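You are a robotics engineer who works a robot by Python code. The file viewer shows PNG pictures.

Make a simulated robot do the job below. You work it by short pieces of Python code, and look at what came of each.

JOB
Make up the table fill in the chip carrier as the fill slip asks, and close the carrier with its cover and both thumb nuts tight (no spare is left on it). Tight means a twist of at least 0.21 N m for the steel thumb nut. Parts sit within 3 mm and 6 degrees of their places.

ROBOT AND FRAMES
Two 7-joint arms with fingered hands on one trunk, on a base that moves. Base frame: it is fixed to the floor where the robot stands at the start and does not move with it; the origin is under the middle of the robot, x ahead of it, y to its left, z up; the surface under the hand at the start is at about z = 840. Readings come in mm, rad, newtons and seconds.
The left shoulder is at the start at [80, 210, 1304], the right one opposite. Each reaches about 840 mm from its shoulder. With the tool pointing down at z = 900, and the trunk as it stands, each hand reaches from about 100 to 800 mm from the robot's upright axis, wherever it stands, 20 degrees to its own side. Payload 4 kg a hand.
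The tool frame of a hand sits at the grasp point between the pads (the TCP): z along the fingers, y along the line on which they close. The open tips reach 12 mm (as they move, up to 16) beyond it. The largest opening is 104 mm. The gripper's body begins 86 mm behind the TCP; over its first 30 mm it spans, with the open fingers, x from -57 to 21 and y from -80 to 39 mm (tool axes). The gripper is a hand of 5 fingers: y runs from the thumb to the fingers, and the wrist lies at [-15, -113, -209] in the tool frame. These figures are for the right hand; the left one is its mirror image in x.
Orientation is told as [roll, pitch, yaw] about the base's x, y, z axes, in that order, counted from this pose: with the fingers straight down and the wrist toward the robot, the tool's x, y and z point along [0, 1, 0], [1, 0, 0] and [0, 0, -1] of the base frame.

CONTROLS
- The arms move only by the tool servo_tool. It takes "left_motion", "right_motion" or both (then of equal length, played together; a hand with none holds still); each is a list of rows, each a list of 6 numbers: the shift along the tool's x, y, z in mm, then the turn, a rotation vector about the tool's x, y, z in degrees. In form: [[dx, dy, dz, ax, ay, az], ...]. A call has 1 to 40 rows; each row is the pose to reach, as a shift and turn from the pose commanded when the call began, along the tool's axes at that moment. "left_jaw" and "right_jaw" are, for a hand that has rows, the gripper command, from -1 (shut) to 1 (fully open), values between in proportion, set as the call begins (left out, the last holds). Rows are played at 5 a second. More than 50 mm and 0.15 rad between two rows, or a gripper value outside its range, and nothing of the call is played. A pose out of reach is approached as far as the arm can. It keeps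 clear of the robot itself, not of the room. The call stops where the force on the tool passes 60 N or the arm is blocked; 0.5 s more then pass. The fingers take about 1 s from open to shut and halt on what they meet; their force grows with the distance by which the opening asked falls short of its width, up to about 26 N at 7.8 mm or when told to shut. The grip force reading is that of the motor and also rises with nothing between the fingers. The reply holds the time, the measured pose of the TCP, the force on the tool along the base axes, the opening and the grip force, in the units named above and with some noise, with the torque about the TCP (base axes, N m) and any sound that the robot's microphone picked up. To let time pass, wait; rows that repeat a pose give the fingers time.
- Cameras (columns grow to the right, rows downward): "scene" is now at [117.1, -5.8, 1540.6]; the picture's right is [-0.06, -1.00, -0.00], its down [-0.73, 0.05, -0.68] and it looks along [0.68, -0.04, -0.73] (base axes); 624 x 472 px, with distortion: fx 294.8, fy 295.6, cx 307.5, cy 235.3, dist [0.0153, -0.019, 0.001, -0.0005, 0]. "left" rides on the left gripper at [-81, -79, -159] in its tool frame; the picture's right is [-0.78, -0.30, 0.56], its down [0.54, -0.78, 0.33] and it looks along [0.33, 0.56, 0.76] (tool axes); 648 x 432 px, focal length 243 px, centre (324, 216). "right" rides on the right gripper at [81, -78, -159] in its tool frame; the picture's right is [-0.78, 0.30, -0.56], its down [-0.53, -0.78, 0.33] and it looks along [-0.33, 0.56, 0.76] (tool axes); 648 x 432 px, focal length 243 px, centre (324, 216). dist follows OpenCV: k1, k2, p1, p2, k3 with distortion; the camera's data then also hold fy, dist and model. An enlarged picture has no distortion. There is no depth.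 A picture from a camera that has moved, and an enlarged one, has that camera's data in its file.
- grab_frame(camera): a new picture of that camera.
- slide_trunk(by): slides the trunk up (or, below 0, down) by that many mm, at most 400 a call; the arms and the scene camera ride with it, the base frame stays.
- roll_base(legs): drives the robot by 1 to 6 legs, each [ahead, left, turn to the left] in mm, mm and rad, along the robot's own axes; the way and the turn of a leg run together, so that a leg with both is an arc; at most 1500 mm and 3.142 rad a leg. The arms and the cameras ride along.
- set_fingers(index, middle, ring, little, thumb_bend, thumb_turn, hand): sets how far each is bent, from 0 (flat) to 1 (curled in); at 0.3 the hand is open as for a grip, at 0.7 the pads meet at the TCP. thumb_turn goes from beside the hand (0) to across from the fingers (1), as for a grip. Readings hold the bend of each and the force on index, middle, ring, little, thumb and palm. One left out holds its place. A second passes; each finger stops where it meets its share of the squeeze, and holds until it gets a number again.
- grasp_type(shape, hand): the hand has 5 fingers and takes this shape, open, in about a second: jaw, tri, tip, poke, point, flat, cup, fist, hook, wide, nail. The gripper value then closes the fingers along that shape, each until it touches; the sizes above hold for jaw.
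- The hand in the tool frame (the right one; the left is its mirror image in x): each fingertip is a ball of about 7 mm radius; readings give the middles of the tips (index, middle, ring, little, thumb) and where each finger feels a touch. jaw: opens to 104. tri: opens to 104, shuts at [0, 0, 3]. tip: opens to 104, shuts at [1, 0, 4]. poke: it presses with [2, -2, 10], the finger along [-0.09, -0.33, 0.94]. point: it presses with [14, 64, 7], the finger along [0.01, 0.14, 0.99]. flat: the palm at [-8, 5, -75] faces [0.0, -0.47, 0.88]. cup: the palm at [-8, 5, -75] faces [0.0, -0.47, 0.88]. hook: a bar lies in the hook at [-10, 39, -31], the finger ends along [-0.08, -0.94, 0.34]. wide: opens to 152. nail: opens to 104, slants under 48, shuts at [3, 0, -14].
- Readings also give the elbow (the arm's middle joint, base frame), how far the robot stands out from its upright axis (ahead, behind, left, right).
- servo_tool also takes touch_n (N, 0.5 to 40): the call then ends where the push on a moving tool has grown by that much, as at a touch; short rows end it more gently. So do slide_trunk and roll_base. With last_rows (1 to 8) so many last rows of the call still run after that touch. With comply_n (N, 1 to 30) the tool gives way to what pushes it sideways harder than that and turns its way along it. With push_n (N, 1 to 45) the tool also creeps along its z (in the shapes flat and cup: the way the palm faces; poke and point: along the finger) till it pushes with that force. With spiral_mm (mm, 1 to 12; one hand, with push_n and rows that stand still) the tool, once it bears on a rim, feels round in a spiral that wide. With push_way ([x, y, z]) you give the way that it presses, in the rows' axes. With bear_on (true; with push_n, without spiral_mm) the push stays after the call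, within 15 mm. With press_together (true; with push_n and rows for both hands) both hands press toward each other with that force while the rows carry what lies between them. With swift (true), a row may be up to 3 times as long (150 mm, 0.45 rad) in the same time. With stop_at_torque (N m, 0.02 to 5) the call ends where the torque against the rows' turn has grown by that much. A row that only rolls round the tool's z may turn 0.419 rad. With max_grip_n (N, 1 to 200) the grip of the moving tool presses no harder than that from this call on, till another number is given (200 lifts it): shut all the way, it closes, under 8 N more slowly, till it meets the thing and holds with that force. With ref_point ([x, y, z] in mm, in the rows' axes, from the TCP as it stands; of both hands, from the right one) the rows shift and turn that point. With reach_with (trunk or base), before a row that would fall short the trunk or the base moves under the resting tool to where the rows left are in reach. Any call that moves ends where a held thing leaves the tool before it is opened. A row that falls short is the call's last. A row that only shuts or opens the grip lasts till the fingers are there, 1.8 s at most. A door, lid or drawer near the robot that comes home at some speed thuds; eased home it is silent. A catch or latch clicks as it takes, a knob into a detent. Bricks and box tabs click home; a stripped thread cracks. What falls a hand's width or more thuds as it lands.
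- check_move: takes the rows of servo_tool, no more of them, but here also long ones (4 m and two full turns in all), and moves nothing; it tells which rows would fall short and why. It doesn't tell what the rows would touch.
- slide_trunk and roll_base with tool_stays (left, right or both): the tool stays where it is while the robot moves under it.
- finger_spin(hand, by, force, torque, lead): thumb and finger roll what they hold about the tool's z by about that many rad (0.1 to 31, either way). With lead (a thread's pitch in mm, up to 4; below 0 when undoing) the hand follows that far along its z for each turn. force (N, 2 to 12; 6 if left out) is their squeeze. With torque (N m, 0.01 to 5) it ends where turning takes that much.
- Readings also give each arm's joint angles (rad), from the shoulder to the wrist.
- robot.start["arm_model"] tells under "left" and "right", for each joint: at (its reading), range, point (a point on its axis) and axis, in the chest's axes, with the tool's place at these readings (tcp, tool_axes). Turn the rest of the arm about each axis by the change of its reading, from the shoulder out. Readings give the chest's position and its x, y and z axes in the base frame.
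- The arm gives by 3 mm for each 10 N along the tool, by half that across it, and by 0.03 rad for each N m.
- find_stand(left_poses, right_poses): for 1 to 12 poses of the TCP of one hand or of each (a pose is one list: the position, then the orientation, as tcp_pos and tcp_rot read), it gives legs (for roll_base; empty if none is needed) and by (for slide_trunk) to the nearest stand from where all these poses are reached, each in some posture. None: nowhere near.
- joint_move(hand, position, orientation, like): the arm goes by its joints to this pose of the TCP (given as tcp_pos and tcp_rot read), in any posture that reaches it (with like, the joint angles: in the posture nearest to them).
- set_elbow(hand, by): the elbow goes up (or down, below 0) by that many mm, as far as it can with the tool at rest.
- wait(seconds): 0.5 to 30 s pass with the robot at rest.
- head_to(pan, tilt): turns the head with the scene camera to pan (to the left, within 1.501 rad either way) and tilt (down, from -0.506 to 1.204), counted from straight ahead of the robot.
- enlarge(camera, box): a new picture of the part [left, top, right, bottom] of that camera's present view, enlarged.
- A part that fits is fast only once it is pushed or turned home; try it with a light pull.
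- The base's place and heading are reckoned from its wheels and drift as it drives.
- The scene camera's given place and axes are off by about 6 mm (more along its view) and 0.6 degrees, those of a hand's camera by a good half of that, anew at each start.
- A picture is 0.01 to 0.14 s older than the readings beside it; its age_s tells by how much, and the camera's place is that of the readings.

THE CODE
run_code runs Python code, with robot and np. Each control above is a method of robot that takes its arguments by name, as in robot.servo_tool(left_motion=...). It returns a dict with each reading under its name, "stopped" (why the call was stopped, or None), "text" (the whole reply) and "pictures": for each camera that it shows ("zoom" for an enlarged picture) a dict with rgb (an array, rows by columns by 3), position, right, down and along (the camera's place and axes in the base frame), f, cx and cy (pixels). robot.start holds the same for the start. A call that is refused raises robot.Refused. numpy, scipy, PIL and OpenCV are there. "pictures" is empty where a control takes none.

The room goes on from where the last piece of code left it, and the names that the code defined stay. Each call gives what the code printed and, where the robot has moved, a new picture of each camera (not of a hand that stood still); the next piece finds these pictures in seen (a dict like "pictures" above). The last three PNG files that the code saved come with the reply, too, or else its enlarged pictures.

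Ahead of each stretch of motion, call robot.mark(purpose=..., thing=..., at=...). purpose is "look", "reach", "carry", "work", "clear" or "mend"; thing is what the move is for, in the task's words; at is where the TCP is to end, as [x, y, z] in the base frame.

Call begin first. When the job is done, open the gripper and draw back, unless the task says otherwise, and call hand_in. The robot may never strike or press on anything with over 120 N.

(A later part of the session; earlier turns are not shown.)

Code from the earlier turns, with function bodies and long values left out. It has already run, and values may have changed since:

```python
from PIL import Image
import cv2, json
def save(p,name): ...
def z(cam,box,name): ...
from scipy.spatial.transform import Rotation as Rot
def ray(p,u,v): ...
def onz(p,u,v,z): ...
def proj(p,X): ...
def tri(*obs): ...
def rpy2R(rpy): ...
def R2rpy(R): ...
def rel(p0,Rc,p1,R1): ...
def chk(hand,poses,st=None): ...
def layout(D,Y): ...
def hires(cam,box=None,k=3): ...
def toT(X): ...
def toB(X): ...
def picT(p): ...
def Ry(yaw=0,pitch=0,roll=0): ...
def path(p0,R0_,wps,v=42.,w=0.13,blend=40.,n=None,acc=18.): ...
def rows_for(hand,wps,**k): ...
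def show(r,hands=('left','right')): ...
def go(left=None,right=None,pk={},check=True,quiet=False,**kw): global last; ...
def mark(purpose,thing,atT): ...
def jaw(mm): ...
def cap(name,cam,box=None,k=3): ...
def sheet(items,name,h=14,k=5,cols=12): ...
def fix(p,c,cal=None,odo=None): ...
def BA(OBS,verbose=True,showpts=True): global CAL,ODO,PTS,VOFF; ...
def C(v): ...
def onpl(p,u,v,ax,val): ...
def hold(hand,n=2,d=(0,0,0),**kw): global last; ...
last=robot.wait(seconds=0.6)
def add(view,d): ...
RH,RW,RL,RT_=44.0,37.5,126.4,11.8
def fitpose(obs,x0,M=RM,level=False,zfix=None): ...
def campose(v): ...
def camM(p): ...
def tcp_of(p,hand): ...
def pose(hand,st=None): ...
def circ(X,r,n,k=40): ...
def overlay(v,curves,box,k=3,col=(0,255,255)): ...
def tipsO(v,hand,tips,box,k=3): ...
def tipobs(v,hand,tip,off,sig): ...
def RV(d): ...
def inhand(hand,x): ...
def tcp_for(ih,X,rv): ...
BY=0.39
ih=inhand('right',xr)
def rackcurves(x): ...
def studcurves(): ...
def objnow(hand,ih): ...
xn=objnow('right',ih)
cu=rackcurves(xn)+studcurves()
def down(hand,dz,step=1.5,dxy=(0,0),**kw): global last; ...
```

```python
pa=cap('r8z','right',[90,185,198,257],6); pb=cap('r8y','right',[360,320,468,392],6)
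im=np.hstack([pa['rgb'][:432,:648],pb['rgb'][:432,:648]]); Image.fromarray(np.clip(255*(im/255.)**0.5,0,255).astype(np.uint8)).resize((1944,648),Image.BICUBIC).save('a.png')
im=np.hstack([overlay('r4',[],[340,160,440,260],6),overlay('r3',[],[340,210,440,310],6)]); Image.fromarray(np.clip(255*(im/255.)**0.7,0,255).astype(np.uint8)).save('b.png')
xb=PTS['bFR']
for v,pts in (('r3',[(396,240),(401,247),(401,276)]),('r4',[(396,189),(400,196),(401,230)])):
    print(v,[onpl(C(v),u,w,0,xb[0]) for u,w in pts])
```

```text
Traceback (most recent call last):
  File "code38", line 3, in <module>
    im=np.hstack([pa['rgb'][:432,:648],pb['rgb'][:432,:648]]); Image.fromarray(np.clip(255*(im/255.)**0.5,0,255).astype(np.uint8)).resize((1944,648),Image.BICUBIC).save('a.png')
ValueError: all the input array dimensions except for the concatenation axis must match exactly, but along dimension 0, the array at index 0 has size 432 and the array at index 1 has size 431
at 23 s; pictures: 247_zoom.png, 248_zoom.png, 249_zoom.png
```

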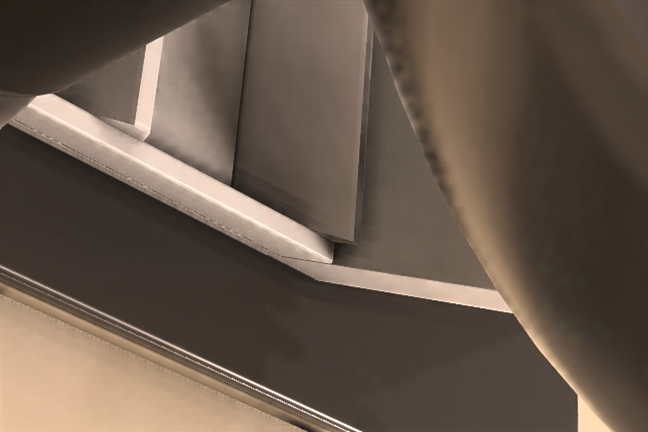

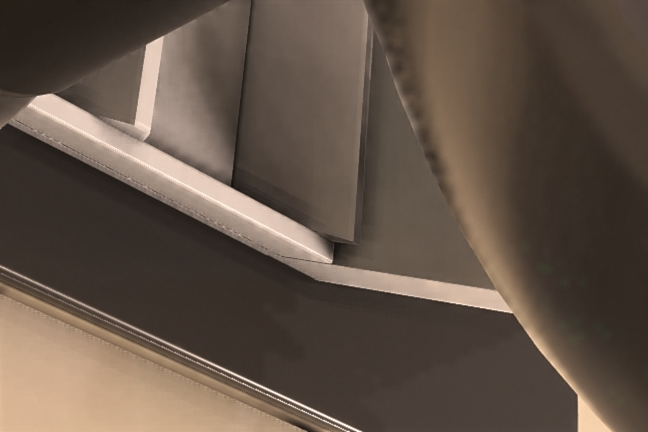

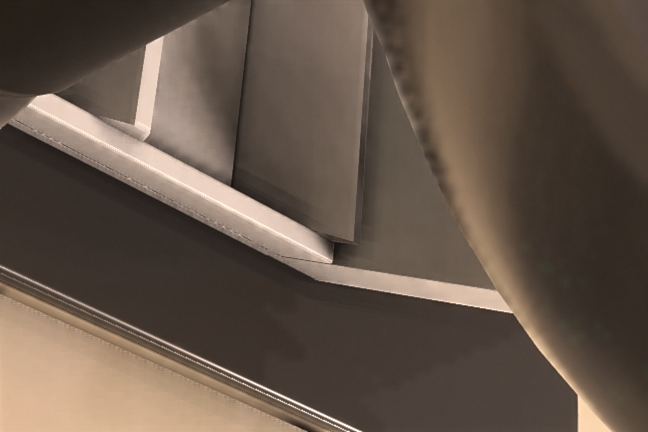

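```python
def gam(im,g=0.6): return np.clip(255*(im/255.)**g,0,255).astype(np.uint8)
def hcat(ims):
    h=max(i.shape[0] for i in ims); return np.hstack([np.pad(i,((0,h-i.shape[0]),(0,0),(0,0))) for i in ims])
def vcat(ims):
    w=max(i.shape[1] for i in ims); return np.vstack([np.pad(i,((0,0),(0,w-i.shape[1]),(0,0))) for i in ims])
def out(im,name): Image.fromarray(im).save(name)
out(cv2.resize(gam(pa['rgb'],0.5),None,fx=2,fy=2,interpolation=cv2.INTER_CUBIC),'a.png')
out(gam(hcat([overlay('r4',[],[340,160,440,260],6),overlay('r3',[],[340,210,440,310],6)]),0.7),'b.png')
xb=PTS['bFR']
for v,pts in (('r3',[(396,240),(401,247),(401,276)]),('r4',[(396,189),(400,196),(401,230)])):
    print(v,[onpl(C(v),u,w,0,xb[0]) for u,w in pts])
```

```text
r3 [array([ 328.7 , -169.66,  851.9 ]), array([ 328.7 , -170.73,  850.81]), array([ 328.7 , -170.38,  841.14])]
r4 [array([ 328.7 , -169.77,  850.78]), array([ 328.7 , -170.56,  849.65]), array([ 328.7 , -170.38,  839.91])]
at 23 s; pictures: a.png, b.png
```

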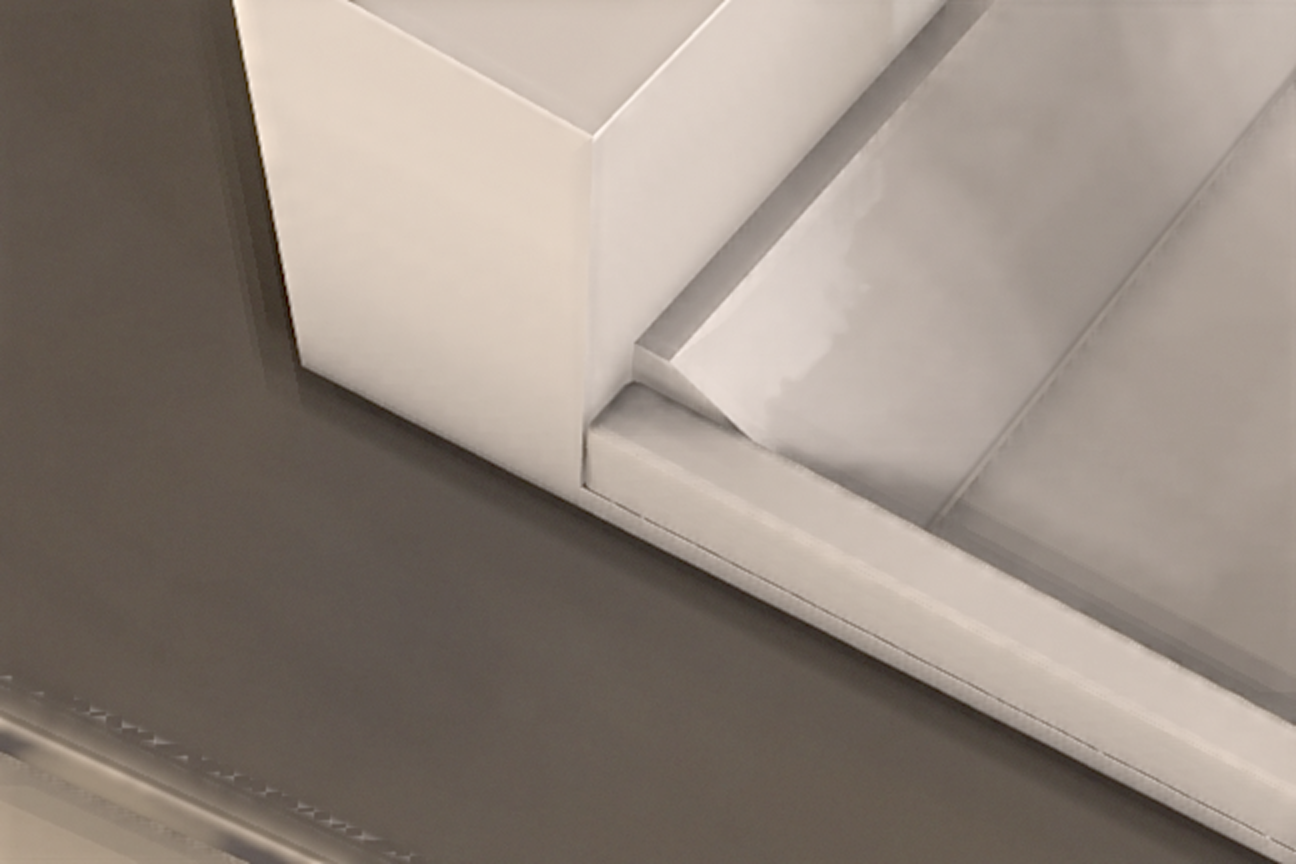

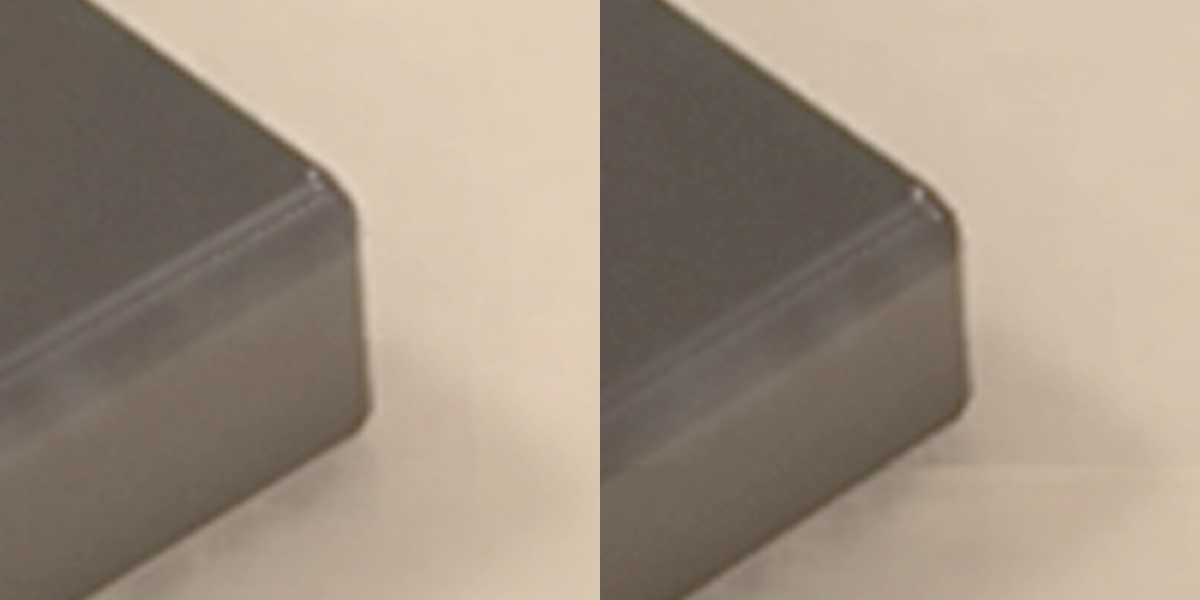

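```python
BZ=852.0
tc=(PTS['trNR']+PTS['trFR']+PTS['trNL']+PTS['trFL'])/4; print(tc)
G=dict(x=tc[0],y=tc[1],yaw=0.32,pitch=53.0,dx=53.0,z=864.5,L=66.0)
def rollc(row,i,G=G):
    return np.array([G['x'],G['y'],G['z']])+RV([0,0,G['yaw']])@np.array([(-1 if row==0 else 1)*G['dx'],(4.5-i)*G['pitch'],0])
def rollcurves(c,yaw,L=66.):
    a=RV([0,0,yaw])@np.array([1.,0,0]); return [circ(c-a*L/2,19.5,a),circ(c+a*L/2,19.5,a)]
def traycurves(): return [c for r_ in (0,1) for i in range(10) for c in rollcurves(rollc(r_,i),G['yaw'],G['L'])]
out(overlay('l2',traycurves(),[280,0,1284,800],1.6),'a.png')
out(overlay('r6',traycurves(),[330,0,1400,600],1.6),'b.png')
out(overlay('r1',traycurves(),[0,40,850,880],1.6),'c.png')
```

```text
[478.52  19.24 844.91]
at 23 s; pictures: a.png, b.png, c.png
```

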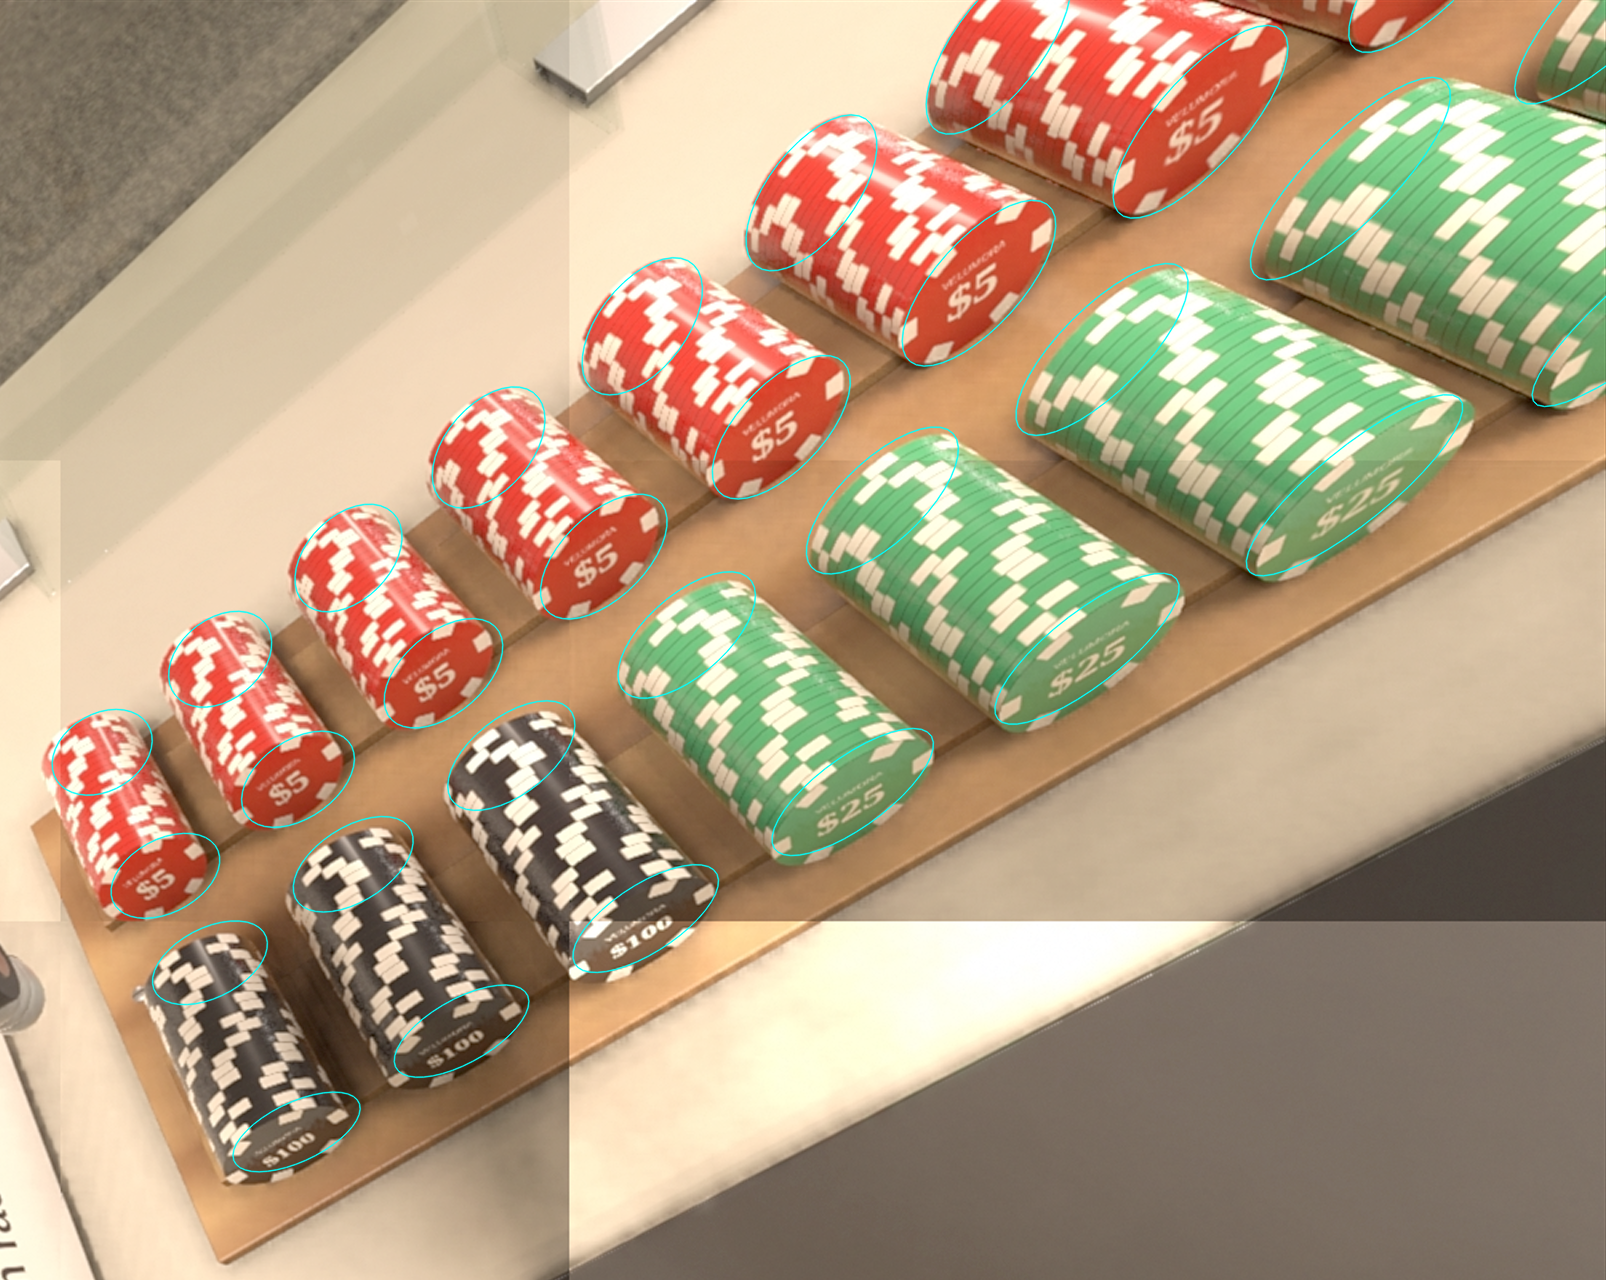

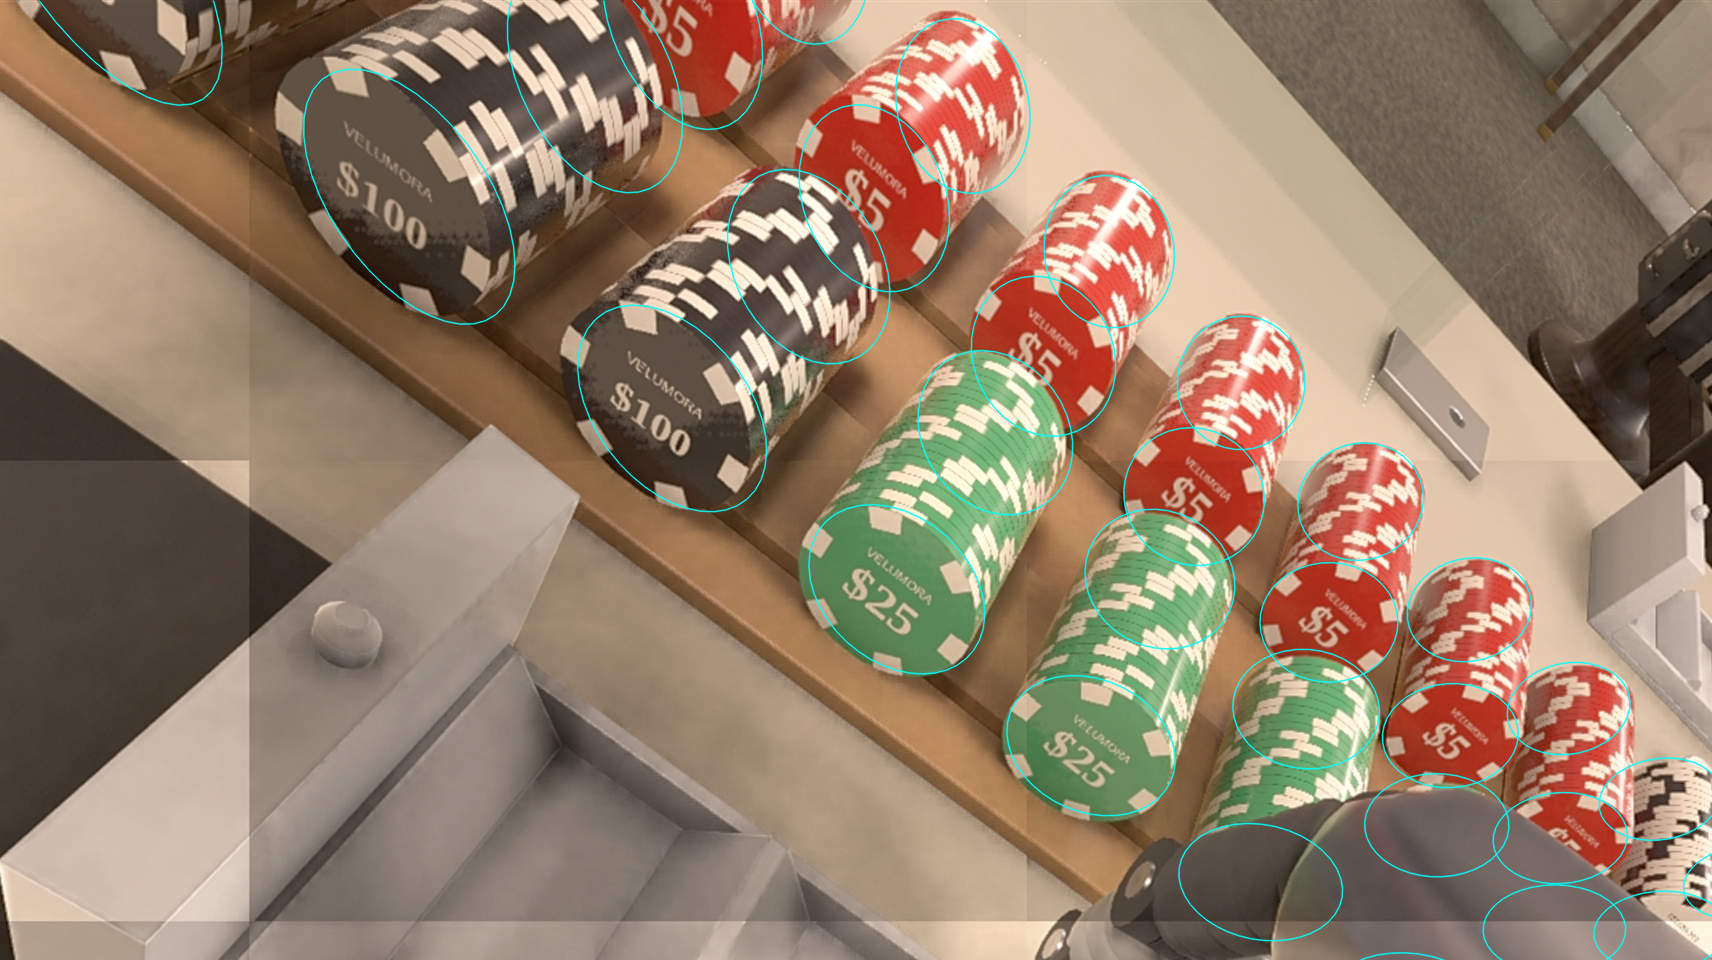

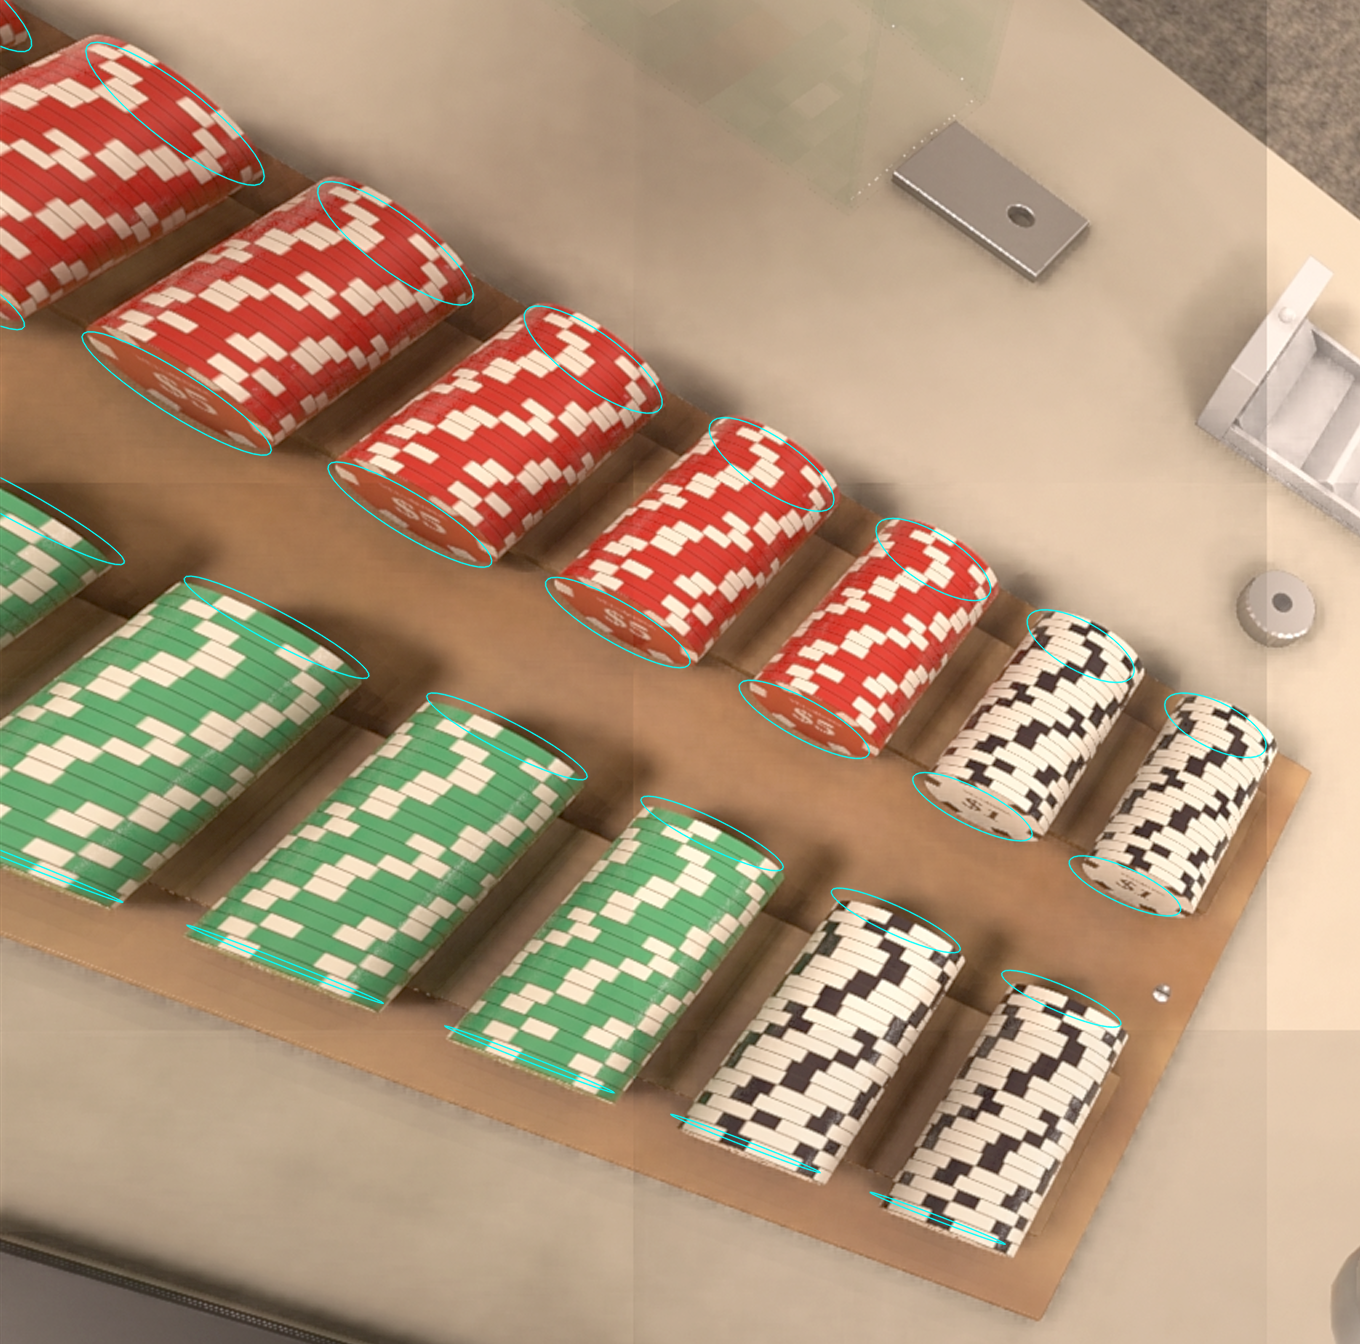

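```python
G.update(pitch=54.0,x=477.5,dx=54.7,z=865.0,y=19.5)
out(vcat([overlay('l2',traycurves(),[280,0,1284,800],1.2),overlay('r6',traycurves(),[330,0,1400,600],1.2)]),'a.png')
out(hcat([overlay('r2',traycurves(),[250,0,950,500],1.3),overlay('r1',traycurves(),[200,300,850,880],1.2)]),'b.png')
for i in range(10): print(i,rollc(0,i),rollc(1,i))
```

```text
0 [421.44 262.19 865.  ] [530.84 262.8  865.  ]
1 [421.75 208.19 865.  ] [531.14 208.8  865.  ]
2 [422.05 154.19 865.  ] [531.45 154.8  865.  ]
3 [422.35 100.19 865.  ] [531.75 100.8  865.  ]
4 [422.65  46.19 865.  ] [532.05  46.81 865.  ]
5 [422.95  -7.81 865.  ] [532.35  -7.19 865.  ]
6 [423.25 -61.8  865.  ] [532.65 -61.19 865.  ]
7 [ 423.55 -115.8   865.  ] [ 532.95 -115.19  865.  ]
8 [ 423.86 -169.8   865.  ] [ 533.25 -169.19  865.  ]
9 [ 424.16 -223.8   865.  ] [ 533.56 -223.19  865.  ]
at 23 s; pictures: a.png, b.png
```

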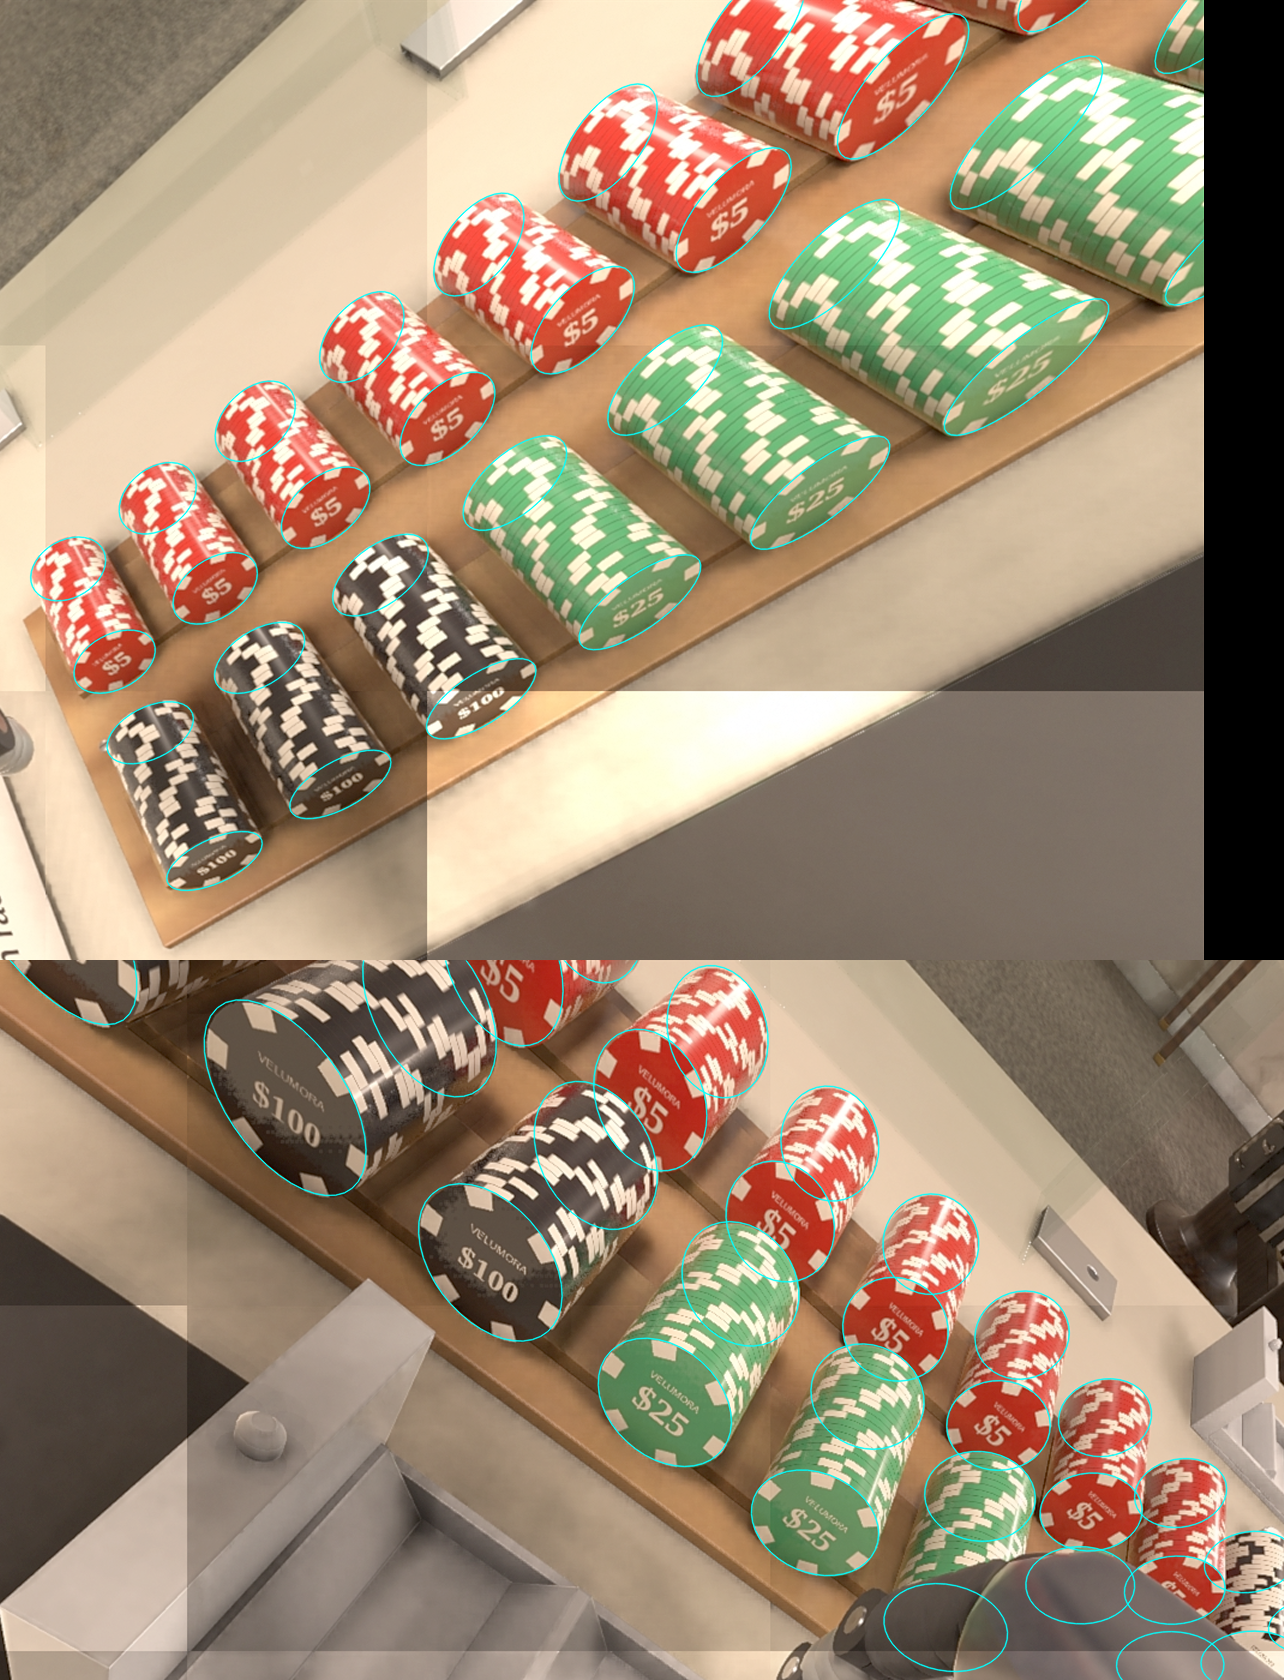

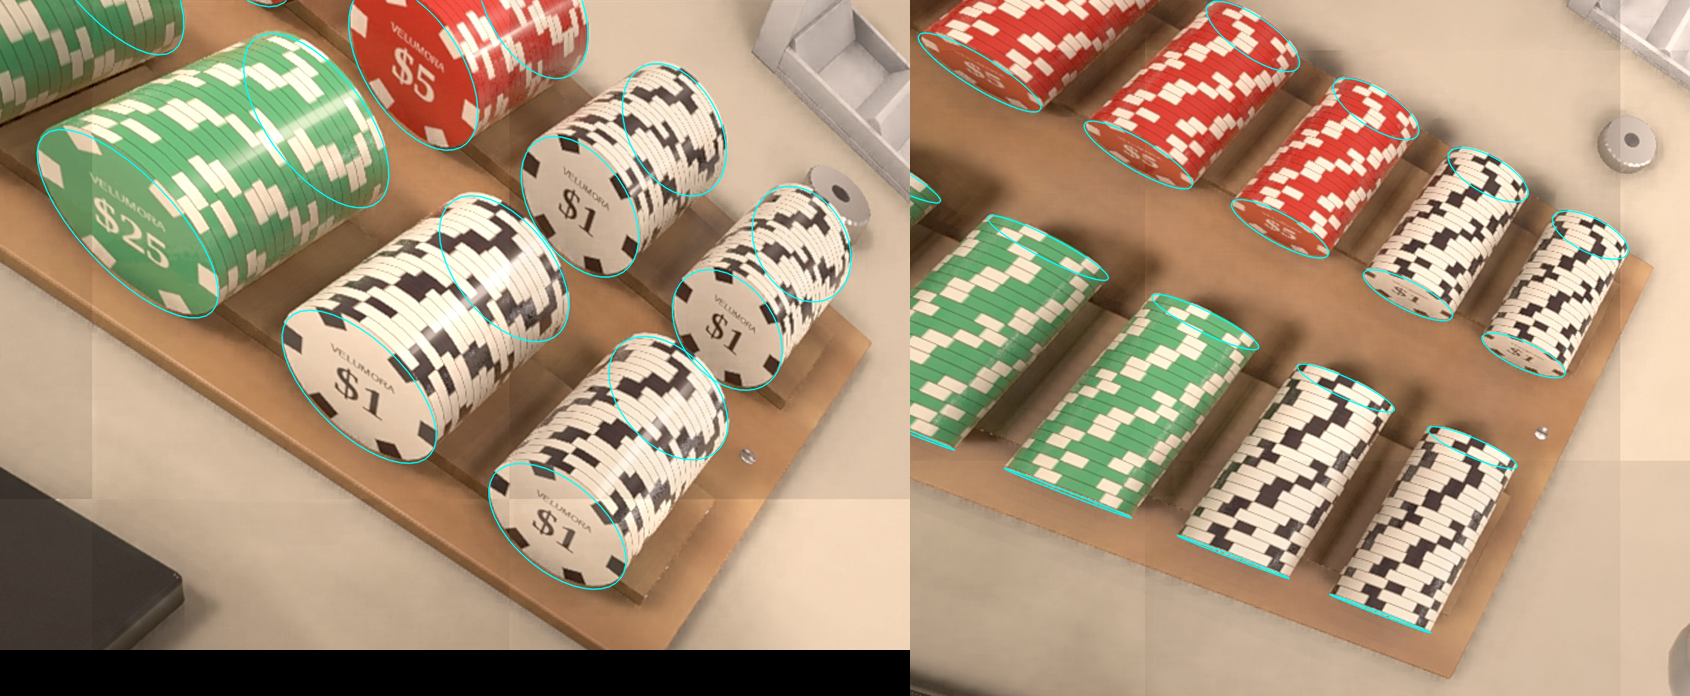

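```python
xC=fitpose(dict(s2=dict(FL=(1215,265),FL2=(1209,274),pL=(1177,271),NR=(1312,500),FR=(1361,497)) if False else dict(pL=(1177,271)),r1=dict(pL=(1036,548),pR=(1024,974),NR=(964,990),FR=(1076,984),NR2=(964,962),FR2=(1074,958),NRb=(921,971),FL=(1076,554),NL=(992,527)),r2=dict(pL=(1166,332))),[506,-420,840,0,0,-77],level=True,zfix=840)
xB=fitpose(dict(s2=dict(FL=(900,160),FL2=(912,160),pR=(1162,187),FR=(1160,159),NLb=(900,250),NRb=(1158,249)),l1=dict(FL=(934,120),FL2=(956,103),NL=(1042,178),NL2=(1068,158),NLb=(1036,246)),r1=dict(FL=(821,201),FL2=(832,211),NLb=(750,303)),r2=dict(pR=(1195,256))),[726,-280,840,0,0,0],level=True,zfix=840)
mark('clear','first rack',[271,33,930])
hold('right',3,(0,0,-2.5),right_jaw=jaw(92))
mark('reach','$100 roll',[421.7,208.2,905])
yC=np.radians(xC[5]); yT=np.radians(0.35)
go(right=[([271,33,945],Ry(0),30),([400,-250,965],Ry(-0.6)),([xC[0],xC[1],950],Ry(yC))],left=[([421.7,208.2,950],Ry(yT),30),([421.7,208.2,905],Ry(yT))],left_jaw=jaw(82))
```

```text
s2 {'pL': (0.7, 0.8)}
   r1 {'pL': (1.9, -0.1), 'pR': (2.8, 0.2), 'NR': (-1.2, -0.7), 'FR': (-1.4, -1.7), 'NR2': (0.4, -0.1), 'FR2': (0.7, -0.7), 'NRb': (-1.1, 1.2), 'FL': (-0.3, 0.1), 'NL': (-2.7, 0.8)}
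   r2 {'pL': (-0.1, 0.9)}
pose [ 509.45 -428.7   840.03    0.     -0.    -73.53] ± [0.21 0.29 0.1  0.01 0.01 0.13]
   s2 {'FL': (1.0, -0.2), 'FL2': (1.1, -0.3), 'pR': (1.2, -2.1), 'FR': (-0.1, 0.1), 'NLb': (-0.6, 1.6), 'NRb': (-2.7, 1.9)}
   l1 {'FL': (-0.9, -1.1), 'FL2': (-0.3, -1.7), 'NL': (0.2, -0.3), 'NL2': (0.8, 0.5), 'NLb': (-0.5, 1.9)}
   r1 {'FL': (-1.1, -1.3), 'FL2': (2.5, -0.0), 'NLb': (-2.0, 2.1)}
   r2 {'pR': (1.3, -1.0)}
pose [ 728.52 -280.56  839.97   -0.      0.      0.18] ± [0.43 0.21 0.1  0.01 0.01 0.17]
t=23.8 stopped: None
  right T [270.2  32.  862.1] rpy° [-2.06 -0.17 -0.06] F [-0.3 -0.2 -0.4] M [ 0.01 -0.02 -0.01] open 96.8 grip 0.1 ff [0.5, 0.1, 0.2, 0.1, 0.0, 0.0] elbow [ -98. -139. 1071.]
  > left_mean force: [0.01, 0.14, -0.17]
  > right_mean force: [0.03, 0.54, 1.76]
  > right_touch: [[9.5, 55.0, 10.9], -, -, -, -]
  > right joints allow a turn about the tool's z of: [0.0, -4.887]
  tips [[9.2, 55.1, 4.4], [-8.4, 62.0, 4.1], [-0.4, -56.9, 3.2]]
t=28.3 stopped: None
  left T [422.3 206.5 905.3] rpy° [ 0.11 -0.11  0.29] F [ 0.6  0.3 -0.2] M [0.03 0.   0.02] open 81.3 grip 0.1 ff [0.1, 0.1, 0.0, 0.0, 0.0, 0.0] elbow [  25.  203. 1006.]
  right T [ 509.4 -426.6  949.8] rpy° [  0.23  -0.23 -73.4 ] F [-0.2 -0.5 -1. ] M [-0.04  0.02  0.  ] open 93.8 grip 0.1 ff [0.0, 0.1, 0.1, 0.0, 0.0, 0.0] elbow [ 183. -325. 1047.]
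  > left joints allow a turn about the tool's z of: [3.84, -1.571]
  > right joints allow a turn about the tool's z of: [1.92, -3.316]
at 28 s; pictures: scene, right, left
```

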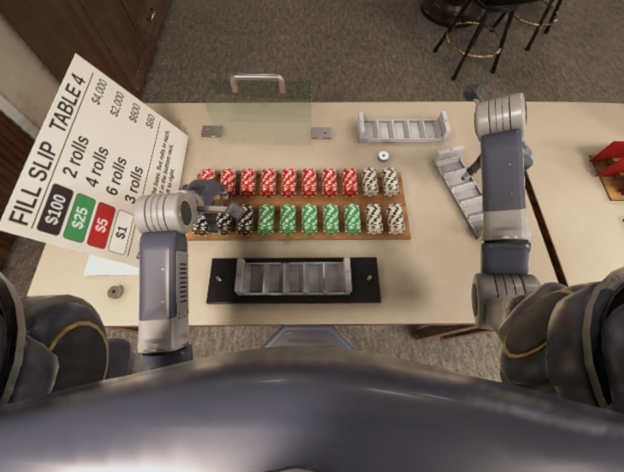

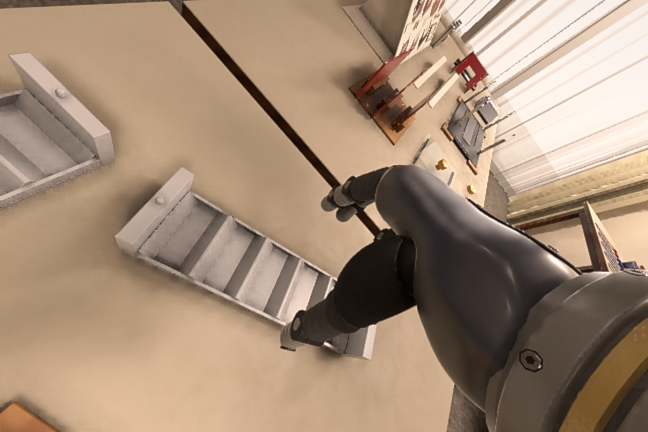

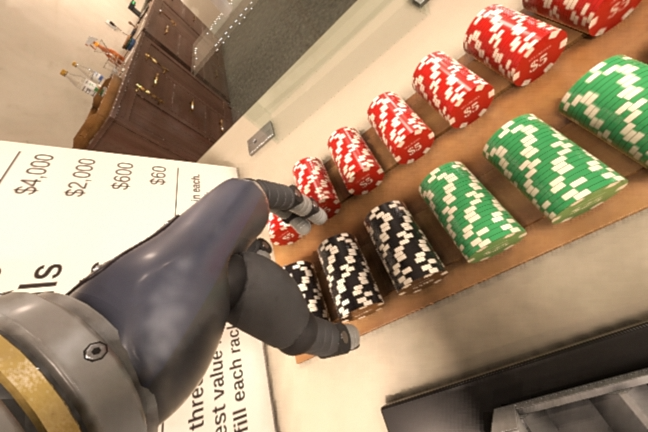

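```python
cap('s9','scene',[200,240,392,312],6); cap('l9','left',[240,120,648,432]); cap('r9','right',[0,0,430,432])
x1=np.array([273.3,28.2,852,0,0,BY])
def baycurves(x,hw=10,t=3,pitch=45.8):
    R=RV(x[3:]); cs=[]
    for s in (1,-1):
        for xx in (RW,RW-t): cs.append(np.array([(s*xx,RL-RT_,hw),(s*xx,-RL+RT_,hw)]))
    for k in (-1.5,-.5,.5,1.5): cs.append(np.array([(RW-t,k*pitch,13),(-RW+t,k*pitch,13)]))
    return [c@R.T+x[:3] for c in cs]
out(vcat([overlay('s9',rackcurves(x1)[:4]+baycurves(x1)+studcurves(),[0,70,1150,400],1.6),overlay('s9',[],[0,70,1150,400],1.6)]),'a.png')
p,R=pose('left'); print(p,np.degrees(R2rpy(R)))
tips=[last['left_fingertips'][i] for i in (0,1,4)]; print(tips)
out(overlay('l9',traycurves()+rackcurves(x1)[:4]+baycurves(x1)+[circ(p+R@np.array(t),7,p+R@np.array(t)-C('l9')['position']) for t in tips],[0,0,1224,936],1.3),'b.png')
out(overlay('r9',rackcurves(xC)+rackcurves(xB),[0,100,1290,1296],1.1),'c.png')
```

```text
[421.59 207.76 904.76] [ 0.14 -0.11  0.2 ]
[[-8.5, 48.2, 3.9], [9.0, 49.0, 3.4], [-0.1, -48.8, 3.2]]
at 28 s; pictures: a.png, b.png, c.png
```

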